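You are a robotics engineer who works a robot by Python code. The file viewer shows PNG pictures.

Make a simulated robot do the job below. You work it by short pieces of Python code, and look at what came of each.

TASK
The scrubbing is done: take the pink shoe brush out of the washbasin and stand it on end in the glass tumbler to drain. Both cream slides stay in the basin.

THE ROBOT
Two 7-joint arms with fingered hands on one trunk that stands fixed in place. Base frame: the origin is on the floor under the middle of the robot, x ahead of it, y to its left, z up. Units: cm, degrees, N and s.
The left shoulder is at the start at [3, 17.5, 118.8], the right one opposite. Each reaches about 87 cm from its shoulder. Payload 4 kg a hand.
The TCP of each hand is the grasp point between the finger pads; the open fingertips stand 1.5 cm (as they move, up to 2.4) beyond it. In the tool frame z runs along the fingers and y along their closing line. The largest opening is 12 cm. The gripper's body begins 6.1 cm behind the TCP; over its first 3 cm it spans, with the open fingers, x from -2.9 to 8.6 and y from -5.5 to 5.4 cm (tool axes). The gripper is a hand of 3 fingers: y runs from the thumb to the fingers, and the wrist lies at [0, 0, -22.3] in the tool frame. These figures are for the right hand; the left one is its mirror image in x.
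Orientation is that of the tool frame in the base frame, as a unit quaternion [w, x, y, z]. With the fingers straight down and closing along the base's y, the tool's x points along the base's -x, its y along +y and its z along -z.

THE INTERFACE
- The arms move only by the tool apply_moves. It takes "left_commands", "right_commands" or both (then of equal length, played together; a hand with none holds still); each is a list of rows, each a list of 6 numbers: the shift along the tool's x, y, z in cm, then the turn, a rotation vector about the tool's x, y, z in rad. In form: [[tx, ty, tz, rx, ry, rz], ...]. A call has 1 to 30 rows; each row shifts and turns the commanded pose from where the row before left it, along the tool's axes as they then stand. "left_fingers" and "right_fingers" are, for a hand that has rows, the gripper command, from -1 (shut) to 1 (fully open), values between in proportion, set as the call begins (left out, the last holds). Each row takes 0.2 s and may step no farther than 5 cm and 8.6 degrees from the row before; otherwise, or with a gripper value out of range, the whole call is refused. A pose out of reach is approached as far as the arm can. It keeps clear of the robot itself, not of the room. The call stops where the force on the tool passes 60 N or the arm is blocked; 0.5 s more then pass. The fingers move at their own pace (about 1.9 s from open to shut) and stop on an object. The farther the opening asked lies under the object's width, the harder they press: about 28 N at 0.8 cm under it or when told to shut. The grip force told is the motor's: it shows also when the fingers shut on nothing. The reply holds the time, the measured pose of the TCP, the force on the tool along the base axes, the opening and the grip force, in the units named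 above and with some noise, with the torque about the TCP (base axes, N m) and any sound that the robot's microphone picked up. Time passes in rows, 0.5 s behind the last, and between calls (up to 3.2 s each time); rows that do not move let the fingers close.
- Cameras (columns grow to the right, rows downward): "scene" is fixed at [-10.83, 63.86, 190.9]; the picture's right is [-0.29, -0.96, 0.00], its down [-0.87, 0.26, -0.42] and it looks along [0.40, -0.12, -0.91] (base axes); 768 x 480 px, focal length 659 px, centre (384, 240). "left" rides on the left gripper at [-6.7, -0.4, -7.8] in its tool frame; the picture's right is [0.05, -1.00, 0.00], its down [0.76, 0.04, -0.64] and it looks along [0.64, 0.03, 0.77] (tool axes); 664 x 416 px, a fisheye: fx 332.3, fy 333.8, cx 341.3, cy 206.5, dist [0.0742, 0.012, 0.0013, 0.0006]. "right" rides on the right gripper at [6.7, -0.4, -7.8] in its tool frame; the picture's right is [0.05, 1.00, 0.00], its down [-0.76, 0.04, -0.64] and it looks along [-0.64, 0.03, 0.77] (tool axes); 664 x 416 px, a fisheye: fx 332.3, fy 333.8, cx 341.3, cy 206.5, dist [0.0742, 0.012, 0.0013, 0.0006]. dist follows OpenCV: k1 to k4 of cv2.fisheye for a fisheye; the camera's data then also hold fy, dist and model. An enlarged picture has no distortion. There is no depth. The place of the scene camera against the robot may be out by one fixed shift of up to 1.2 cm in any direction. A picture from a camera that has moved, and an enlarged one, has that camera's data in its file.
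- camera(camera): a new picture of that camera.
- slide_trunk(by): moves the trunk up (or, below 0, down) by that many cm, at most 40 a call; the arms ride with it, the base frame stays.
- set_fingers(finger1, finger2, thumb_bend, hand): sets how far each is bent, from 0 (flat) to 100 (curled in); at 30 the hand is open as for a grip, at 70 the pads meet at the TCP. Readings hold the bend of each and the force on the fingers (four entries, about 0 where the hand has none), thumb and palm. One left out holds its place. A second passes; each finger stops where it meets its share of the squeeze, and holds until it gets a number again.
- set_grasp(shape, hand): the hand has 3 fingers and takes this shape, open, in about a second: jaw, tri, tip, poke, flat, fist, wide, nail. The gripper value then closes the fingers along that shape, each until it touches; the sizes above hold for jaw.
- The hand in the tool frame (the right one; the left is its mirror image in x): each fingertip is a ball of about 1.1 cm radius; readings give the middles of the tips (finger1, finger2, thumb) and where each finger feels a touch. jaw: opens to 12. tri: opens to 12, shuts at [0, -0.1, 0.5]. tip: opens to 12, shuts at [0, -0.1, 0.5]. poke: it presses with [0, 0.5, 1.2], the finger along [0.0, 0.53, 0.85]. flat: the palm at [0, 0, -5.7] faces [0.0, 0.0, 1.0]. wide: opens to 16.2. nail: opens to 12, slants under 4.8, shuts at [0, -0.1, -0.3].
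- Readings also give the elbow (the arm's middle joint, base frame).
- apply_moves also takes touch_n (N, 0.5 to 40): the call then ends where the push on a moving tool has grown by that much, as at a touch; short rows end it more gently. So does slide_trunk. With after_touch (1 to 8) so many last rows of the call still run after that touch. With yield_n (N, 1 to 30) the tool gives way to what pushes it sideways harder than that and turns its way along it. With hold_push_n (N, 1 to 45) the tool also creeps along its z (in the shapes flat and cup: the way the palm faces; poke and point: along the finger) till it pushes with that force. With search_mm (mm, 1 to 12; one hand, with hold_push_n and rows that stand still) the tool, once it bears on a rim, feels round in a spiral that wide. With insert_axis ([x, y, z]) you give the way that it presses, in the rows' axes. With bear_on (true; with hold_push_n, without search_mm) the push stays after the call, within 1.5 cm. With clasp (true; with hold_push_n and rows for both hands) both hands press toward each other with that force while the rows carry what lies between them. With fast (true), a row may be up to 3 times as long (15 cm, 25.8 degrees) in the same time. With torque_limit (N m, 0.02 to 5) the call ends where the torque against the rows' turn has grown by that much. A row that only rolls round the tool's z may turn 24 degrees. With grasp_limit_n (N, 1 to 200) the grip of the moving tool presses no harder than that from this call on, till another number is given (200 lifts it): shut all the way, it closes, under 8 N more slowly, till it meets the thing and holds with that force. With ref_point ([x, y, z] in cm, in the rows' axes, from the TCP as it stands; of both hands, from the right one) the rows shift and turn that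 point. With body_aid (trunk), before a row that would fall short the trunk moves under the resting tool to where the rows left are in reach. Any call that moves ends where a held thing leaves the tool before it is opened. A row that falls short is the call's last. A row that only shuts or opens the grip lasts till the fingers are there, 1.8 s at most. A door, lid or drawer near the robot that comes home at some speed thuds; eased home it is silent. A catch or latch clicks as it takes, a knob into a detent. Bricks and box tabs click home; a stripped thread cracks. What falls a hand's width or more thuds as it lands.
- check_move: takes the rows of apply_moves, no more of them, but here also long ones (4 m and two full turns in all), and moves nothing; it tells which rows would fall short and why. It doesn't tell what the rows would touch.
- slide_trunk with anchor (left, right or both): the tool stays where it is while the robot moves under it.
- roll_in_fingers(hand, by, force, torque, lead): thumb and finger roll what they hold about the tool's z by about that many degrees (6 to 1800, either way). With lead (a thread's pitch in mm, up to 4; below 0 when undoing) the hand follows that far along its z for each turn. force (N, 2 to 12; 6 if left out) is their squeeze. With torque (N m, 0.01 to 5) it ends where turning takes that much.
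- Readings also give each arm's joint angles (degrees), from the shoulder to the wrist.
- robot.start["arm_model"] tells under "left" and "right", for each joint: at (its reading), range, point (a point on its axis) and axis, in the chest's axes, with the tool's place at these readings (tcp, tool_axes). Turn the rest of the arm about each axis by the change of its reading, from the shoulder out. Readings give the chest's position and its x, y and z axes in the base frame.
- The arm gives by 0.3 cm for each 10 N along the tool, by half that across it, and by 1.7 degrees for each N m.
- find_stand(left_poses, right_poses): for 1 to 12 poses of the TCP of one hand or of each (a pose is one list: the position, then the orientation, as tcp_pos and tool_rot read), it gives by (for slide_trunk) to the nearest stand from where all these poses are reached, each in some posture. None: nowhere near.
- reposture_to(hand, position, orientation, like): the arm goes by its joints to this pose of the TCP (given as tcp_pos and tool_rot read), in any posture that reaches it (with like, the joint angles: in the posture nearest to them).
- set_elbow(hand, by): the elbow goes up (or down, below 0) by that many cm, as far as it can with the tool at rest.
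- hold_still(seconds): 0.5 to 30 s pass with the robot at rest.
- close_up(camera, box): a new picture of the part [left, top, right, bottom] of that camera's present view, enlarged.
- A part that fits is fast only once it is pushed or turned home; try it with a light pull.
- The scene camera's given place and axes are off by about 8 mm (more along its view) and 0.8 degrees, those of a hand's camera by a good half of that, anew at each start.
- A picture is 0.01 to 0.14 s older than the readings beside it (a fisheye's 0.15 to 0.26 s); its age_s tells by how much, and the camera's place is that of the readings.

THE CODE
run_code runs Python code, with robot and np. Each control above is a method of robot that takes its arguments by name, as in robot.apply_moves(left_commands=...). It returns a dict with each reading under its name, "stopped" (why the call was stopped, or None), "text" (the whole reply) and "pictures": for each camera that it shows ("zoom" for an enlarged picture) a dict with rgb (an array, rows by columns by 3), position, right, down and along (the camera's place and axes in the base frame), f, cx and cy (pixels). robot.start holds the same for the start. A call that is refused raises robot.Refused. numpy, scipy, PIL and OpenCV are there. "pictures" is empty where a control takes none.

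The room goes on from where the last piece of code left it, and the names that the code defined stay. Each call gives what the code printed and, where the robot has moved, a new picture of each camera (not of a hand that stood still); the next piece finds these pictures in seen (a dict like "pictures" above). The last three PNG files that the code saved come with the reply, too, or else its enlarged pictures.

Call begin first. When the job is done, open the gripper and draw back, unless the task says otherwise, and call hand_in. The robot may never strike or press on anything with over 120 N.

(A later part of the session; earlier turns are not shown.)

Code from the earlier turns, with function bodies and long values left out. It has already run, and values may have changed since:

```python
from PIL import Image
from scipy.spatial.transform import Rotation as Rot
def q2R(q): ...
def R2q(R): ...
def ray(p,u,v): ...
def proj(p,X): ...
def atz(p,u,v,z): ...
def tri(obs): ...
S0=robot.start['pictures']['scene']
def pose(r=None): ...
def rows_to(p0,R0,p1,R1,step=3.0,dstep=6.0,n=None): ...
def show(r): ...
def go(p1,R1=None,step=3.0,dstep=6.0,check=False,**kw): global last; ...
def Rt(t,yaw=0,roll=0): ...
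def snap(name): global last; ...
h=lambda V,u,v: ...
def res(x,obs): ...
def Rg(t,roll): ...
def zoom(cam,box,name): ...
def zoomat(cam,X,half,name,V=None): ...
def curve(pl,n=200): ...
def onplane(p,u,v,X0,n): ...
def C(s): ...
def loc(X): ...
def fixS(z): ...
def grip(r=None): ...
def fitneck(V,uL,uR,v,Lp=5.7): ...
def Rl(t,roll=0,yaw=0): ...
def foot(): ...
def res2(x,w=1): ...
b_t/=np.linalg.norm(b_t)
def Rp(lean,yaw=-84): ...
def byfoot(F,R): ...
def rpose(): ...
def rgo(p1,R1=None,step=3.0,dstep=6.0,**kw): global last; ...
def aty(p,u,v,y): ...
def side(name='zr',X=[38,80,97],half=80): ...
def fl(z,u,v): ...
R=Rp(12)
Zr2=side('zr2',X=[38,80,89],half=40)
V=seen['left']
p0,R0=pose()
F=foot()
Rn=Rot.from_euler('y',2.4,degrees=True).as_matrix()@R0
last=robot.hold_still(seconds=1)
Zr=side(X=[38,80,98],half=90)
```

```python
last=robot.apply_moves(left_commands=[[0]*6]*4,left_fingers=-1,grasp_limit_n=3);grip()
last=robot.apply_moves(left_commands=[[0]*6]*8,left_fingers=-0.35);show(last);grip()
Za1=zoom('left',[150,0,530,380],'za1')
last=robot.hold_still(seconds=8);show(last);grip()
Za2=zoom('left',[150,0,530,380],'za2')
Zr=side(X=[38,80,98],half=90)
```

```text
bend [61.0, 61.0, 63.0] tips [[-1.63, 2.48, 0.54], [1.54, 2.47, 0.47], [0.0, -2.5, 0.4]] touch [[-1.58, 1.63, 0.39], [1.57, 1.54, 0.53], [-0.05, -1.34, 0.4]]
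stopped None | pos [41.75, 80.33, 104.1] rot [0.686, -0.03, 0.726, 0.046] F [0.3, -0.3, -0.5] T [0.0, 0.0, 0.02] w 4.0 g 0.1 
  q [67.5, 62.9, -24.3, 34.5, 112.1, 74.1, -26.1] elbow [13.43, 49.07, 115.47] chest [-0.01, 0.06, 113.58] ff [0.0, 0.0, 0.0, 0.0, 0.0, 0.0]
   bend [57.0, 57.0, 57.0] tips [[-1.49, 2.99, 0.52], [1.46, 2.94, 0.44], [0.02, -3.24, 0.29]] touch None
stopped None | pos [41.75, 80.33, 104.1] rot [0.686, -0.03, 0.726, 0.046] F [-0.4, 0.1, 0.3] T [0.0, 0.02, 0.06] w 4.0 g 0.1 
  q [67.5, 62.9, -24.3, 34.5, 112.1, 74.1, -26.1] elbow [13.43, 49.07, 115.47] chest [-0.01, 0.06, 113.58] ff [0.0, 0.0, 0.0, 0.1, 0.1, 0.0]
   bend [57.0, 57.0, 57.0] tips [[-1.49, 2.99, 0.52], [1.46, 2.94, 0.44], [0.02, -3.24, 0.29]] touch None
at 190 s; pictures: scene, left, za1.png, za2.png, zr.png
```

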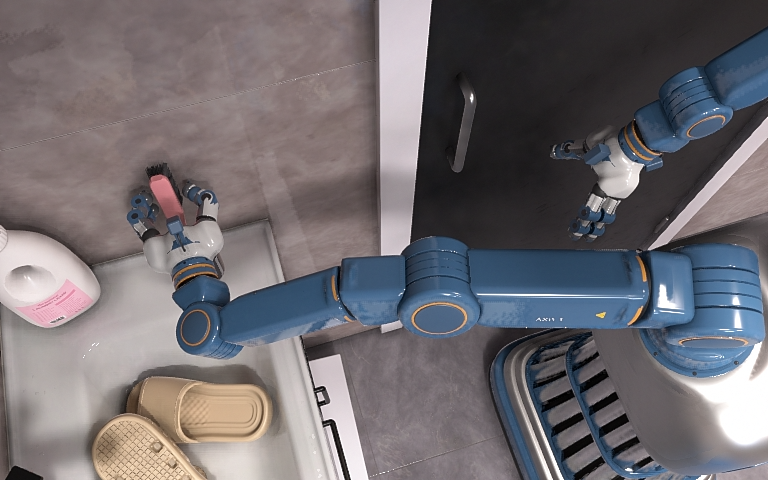

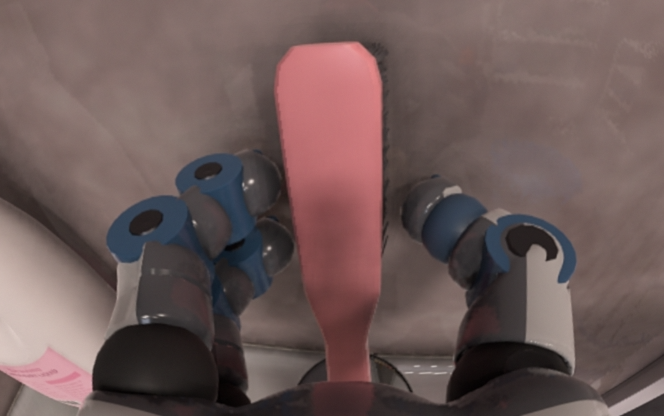

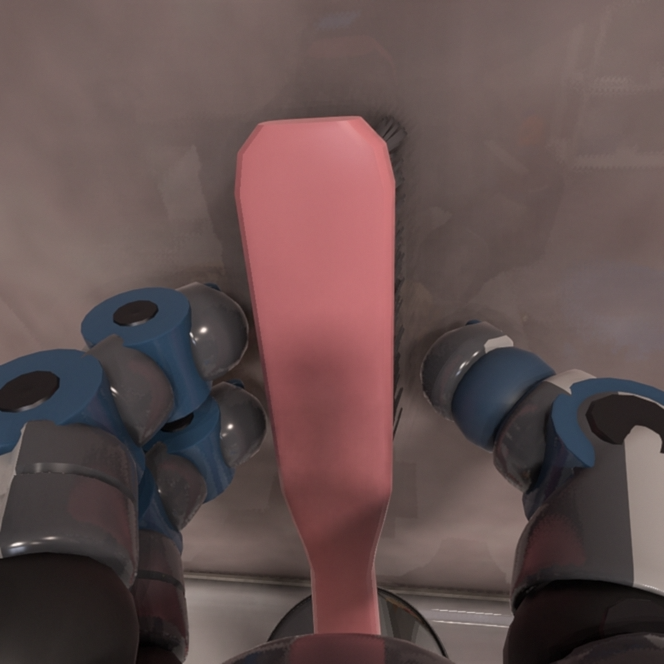

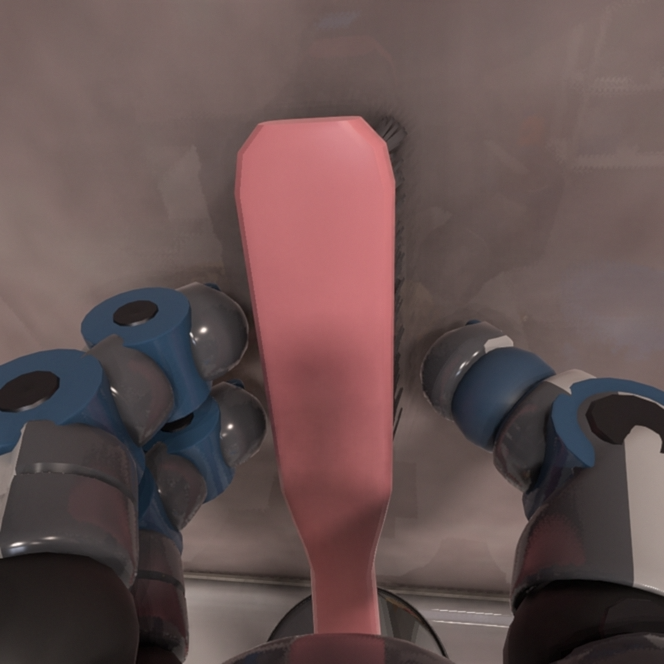

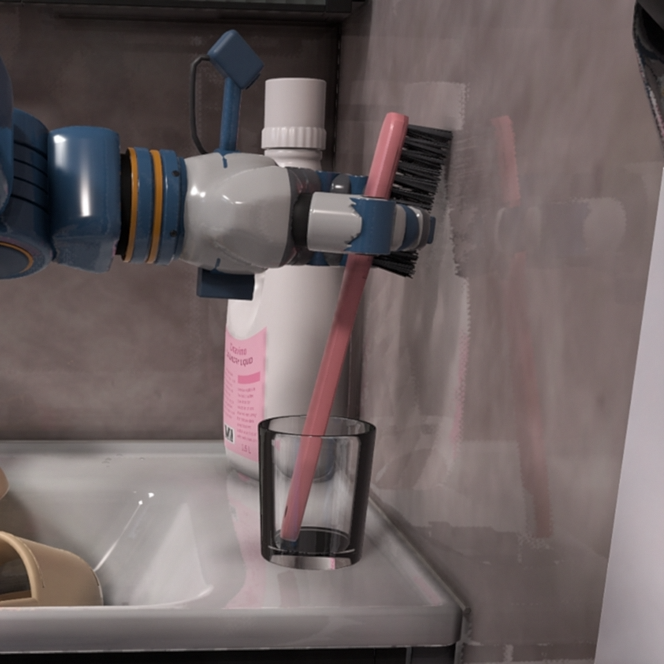

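```python
last=robot.apply_moves(left_commands=[[0]*6]*4,left_fingers=-0.05)
p0,R0=pose()
go(p0-R0[:,2]*10,R0,step=0.7,touch_n=3)
p0,R0=pose()
go([22,72,112],Rl(65,0,-60),step=1.5,dstep=3,left_fingers=1)
go([10,60,113],Rl(50,0,-30),step=2,dstep=4)
last=robot.hold_still(seconds=20);show(last);print(last['text'][-200:])
Zr=side(X=[38,80,98],half=90)
Zs=zoom('scene',[0,150,400,400],'zs')
Sf=robot.camera(camera='scene')['pictures']['scene']
a=S0['rgb'][330:480,40:320];c=Sf['rgb'][330:480,40:320]
Image.fromarray(np.vstack([a,c])).resize((840,900),Image.LANCZOS).save('cmp.png')
```

```text
stopped None | pos [31.83, 79.41, 104.96] rot [0.686, -0.03, 0.726, 0.046] F [0.6, -0.9, -0.7] T [0.01, 0.01, 0.03] w 5.71 g 0.1 
  q [73.1, 53.1, -23.8, 53.9, 109.6, 85.7, -35.1] elbow [9.89, 49.41, 120.48] chest [-0.01, 0.06, 113.58] ff [0.1, 0.0, 0.0, 0.0, 0.0, 0.0]
stopped None | pos [21.84, 72.06, 111.72] rot [0.518, -0.218, 0.815, 0.139] F [0.9, 0.6, -0.6] T [-0.01, 0.02, 0.01] w 11.88 g 0.1 
  q [55.0, 12.9, -38.3, 104.0, 97.0, 57.3, -37.5] elbow [7.0, 37.39, 139.91] chest [-0.04, 0.14, 113.34] ff [0.0, 0.0, 0.0, 0.0, 0.0, 0.1]
stopped None | pos [10.02, 59.79, 113.27] rot [0.365, -0.45, 0.787, 0.213] F [-0.1, -0.1, 0.0] T [0.02, -0.03, 0.01] w 11.88 g 0.0 
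  q [56.5, -24.3, -27.6, 135.4, 81.0, 10.7, -18.6] elbow [-4.26, 20.72, 145.78] chest [-0.04, 0.15, 113.34] ff [0.0, 0.1, 0.0, 0.1, 0.0, 0.0]
stopped None | pos [10.03, 59.78, 113.27] rot [0.365, -0.45, 0.786, 0.214] F [0.0, -0.5, -0.4] T [-0.01, -0.01, -0.01] w 11.88 g 0.1 
  q [56.5, -24.3, -27.6, 135.4, 81.0, 10.8, -18.6] elbow [-4.26, 20.72, 145.78] chest [-0.04, 0.14, 113.34] ff [0.1, 0.0, 0.0, 0.1, 0.0, 0.0]
.9]
right_elbow: [21.02, -12.13, 141.23]
trunk travel left (down, up): [-19.8, 34.2]
chest position: [-0.04, 0.14, 113.34]
chest axes: [[1.0, 0.0, -0.0002], [0.0, 1.0, -0.0001], [0.0002, 0.0001, 1.0]]
at 222 s; pictures: scene, left, zr.png, zs.png, cmp.png
```

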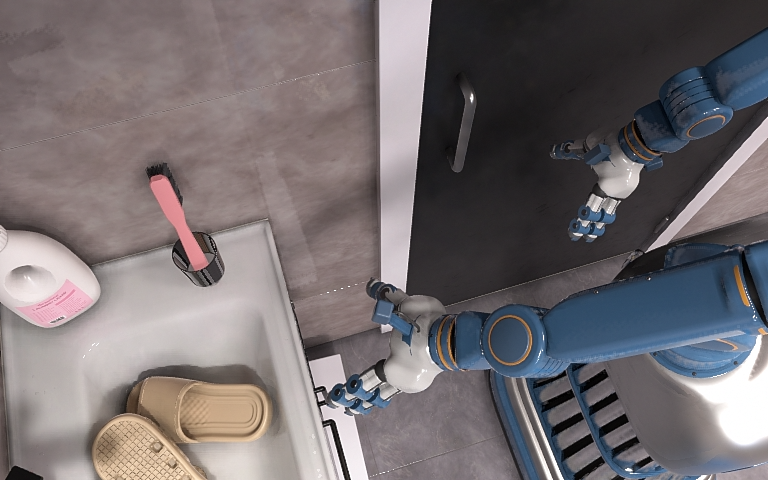

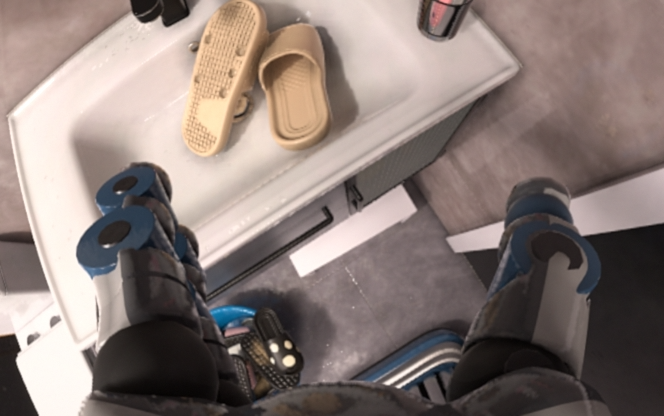

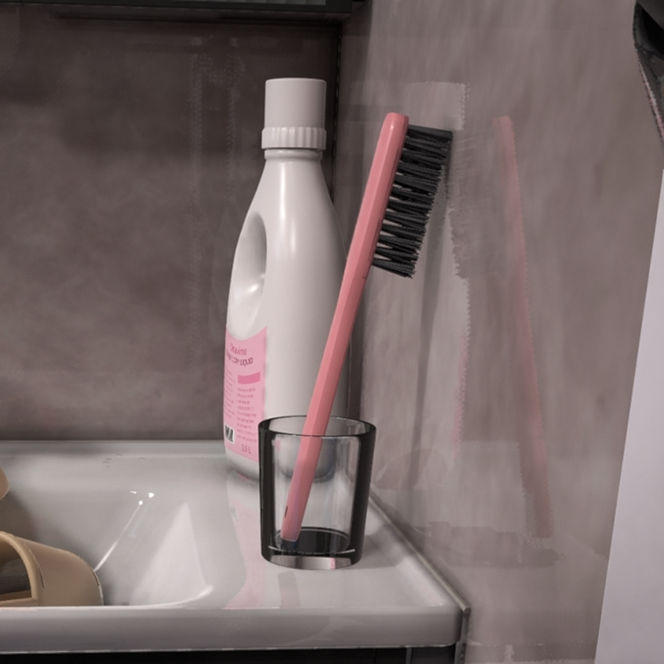

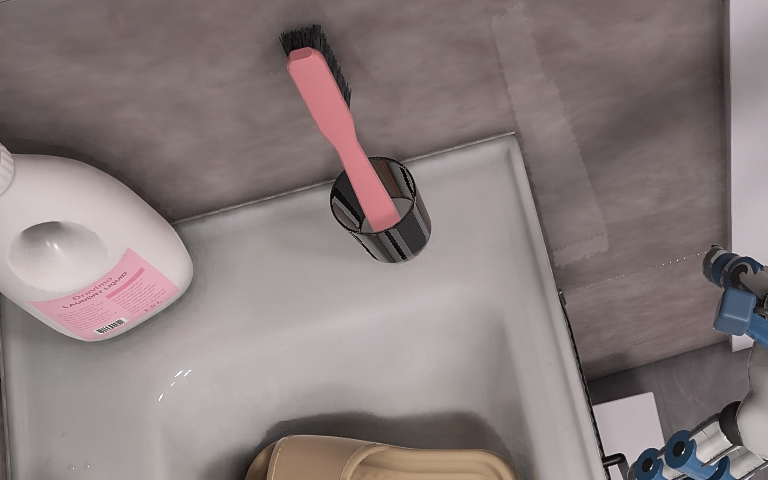

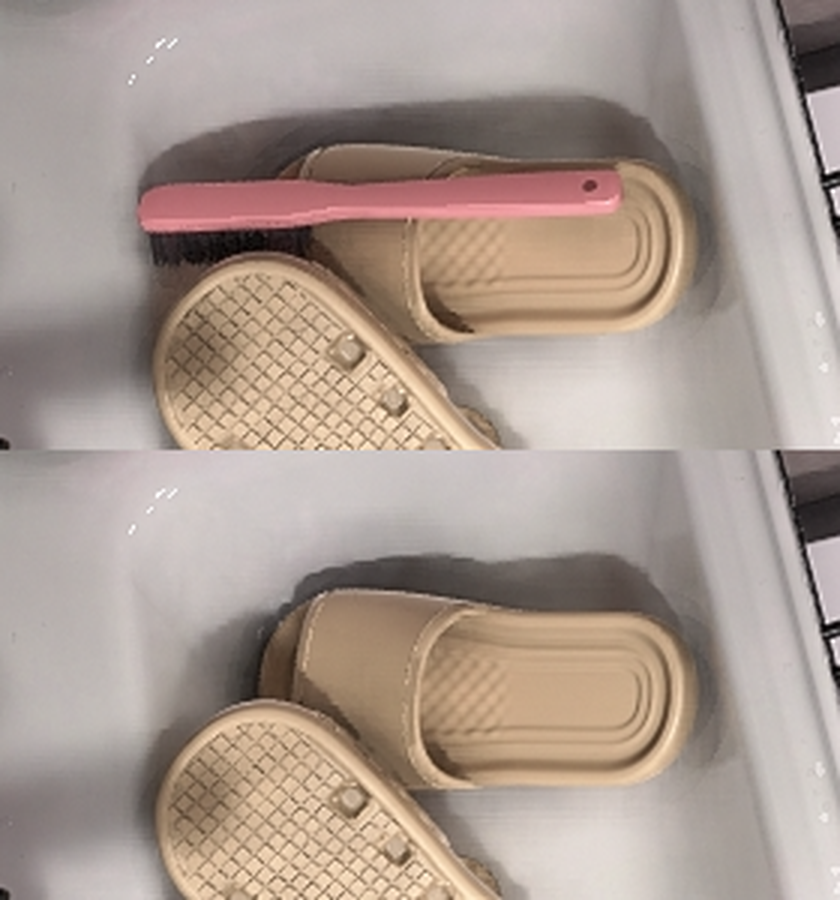

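Request:
hand_in()

```text
Handed in.
```

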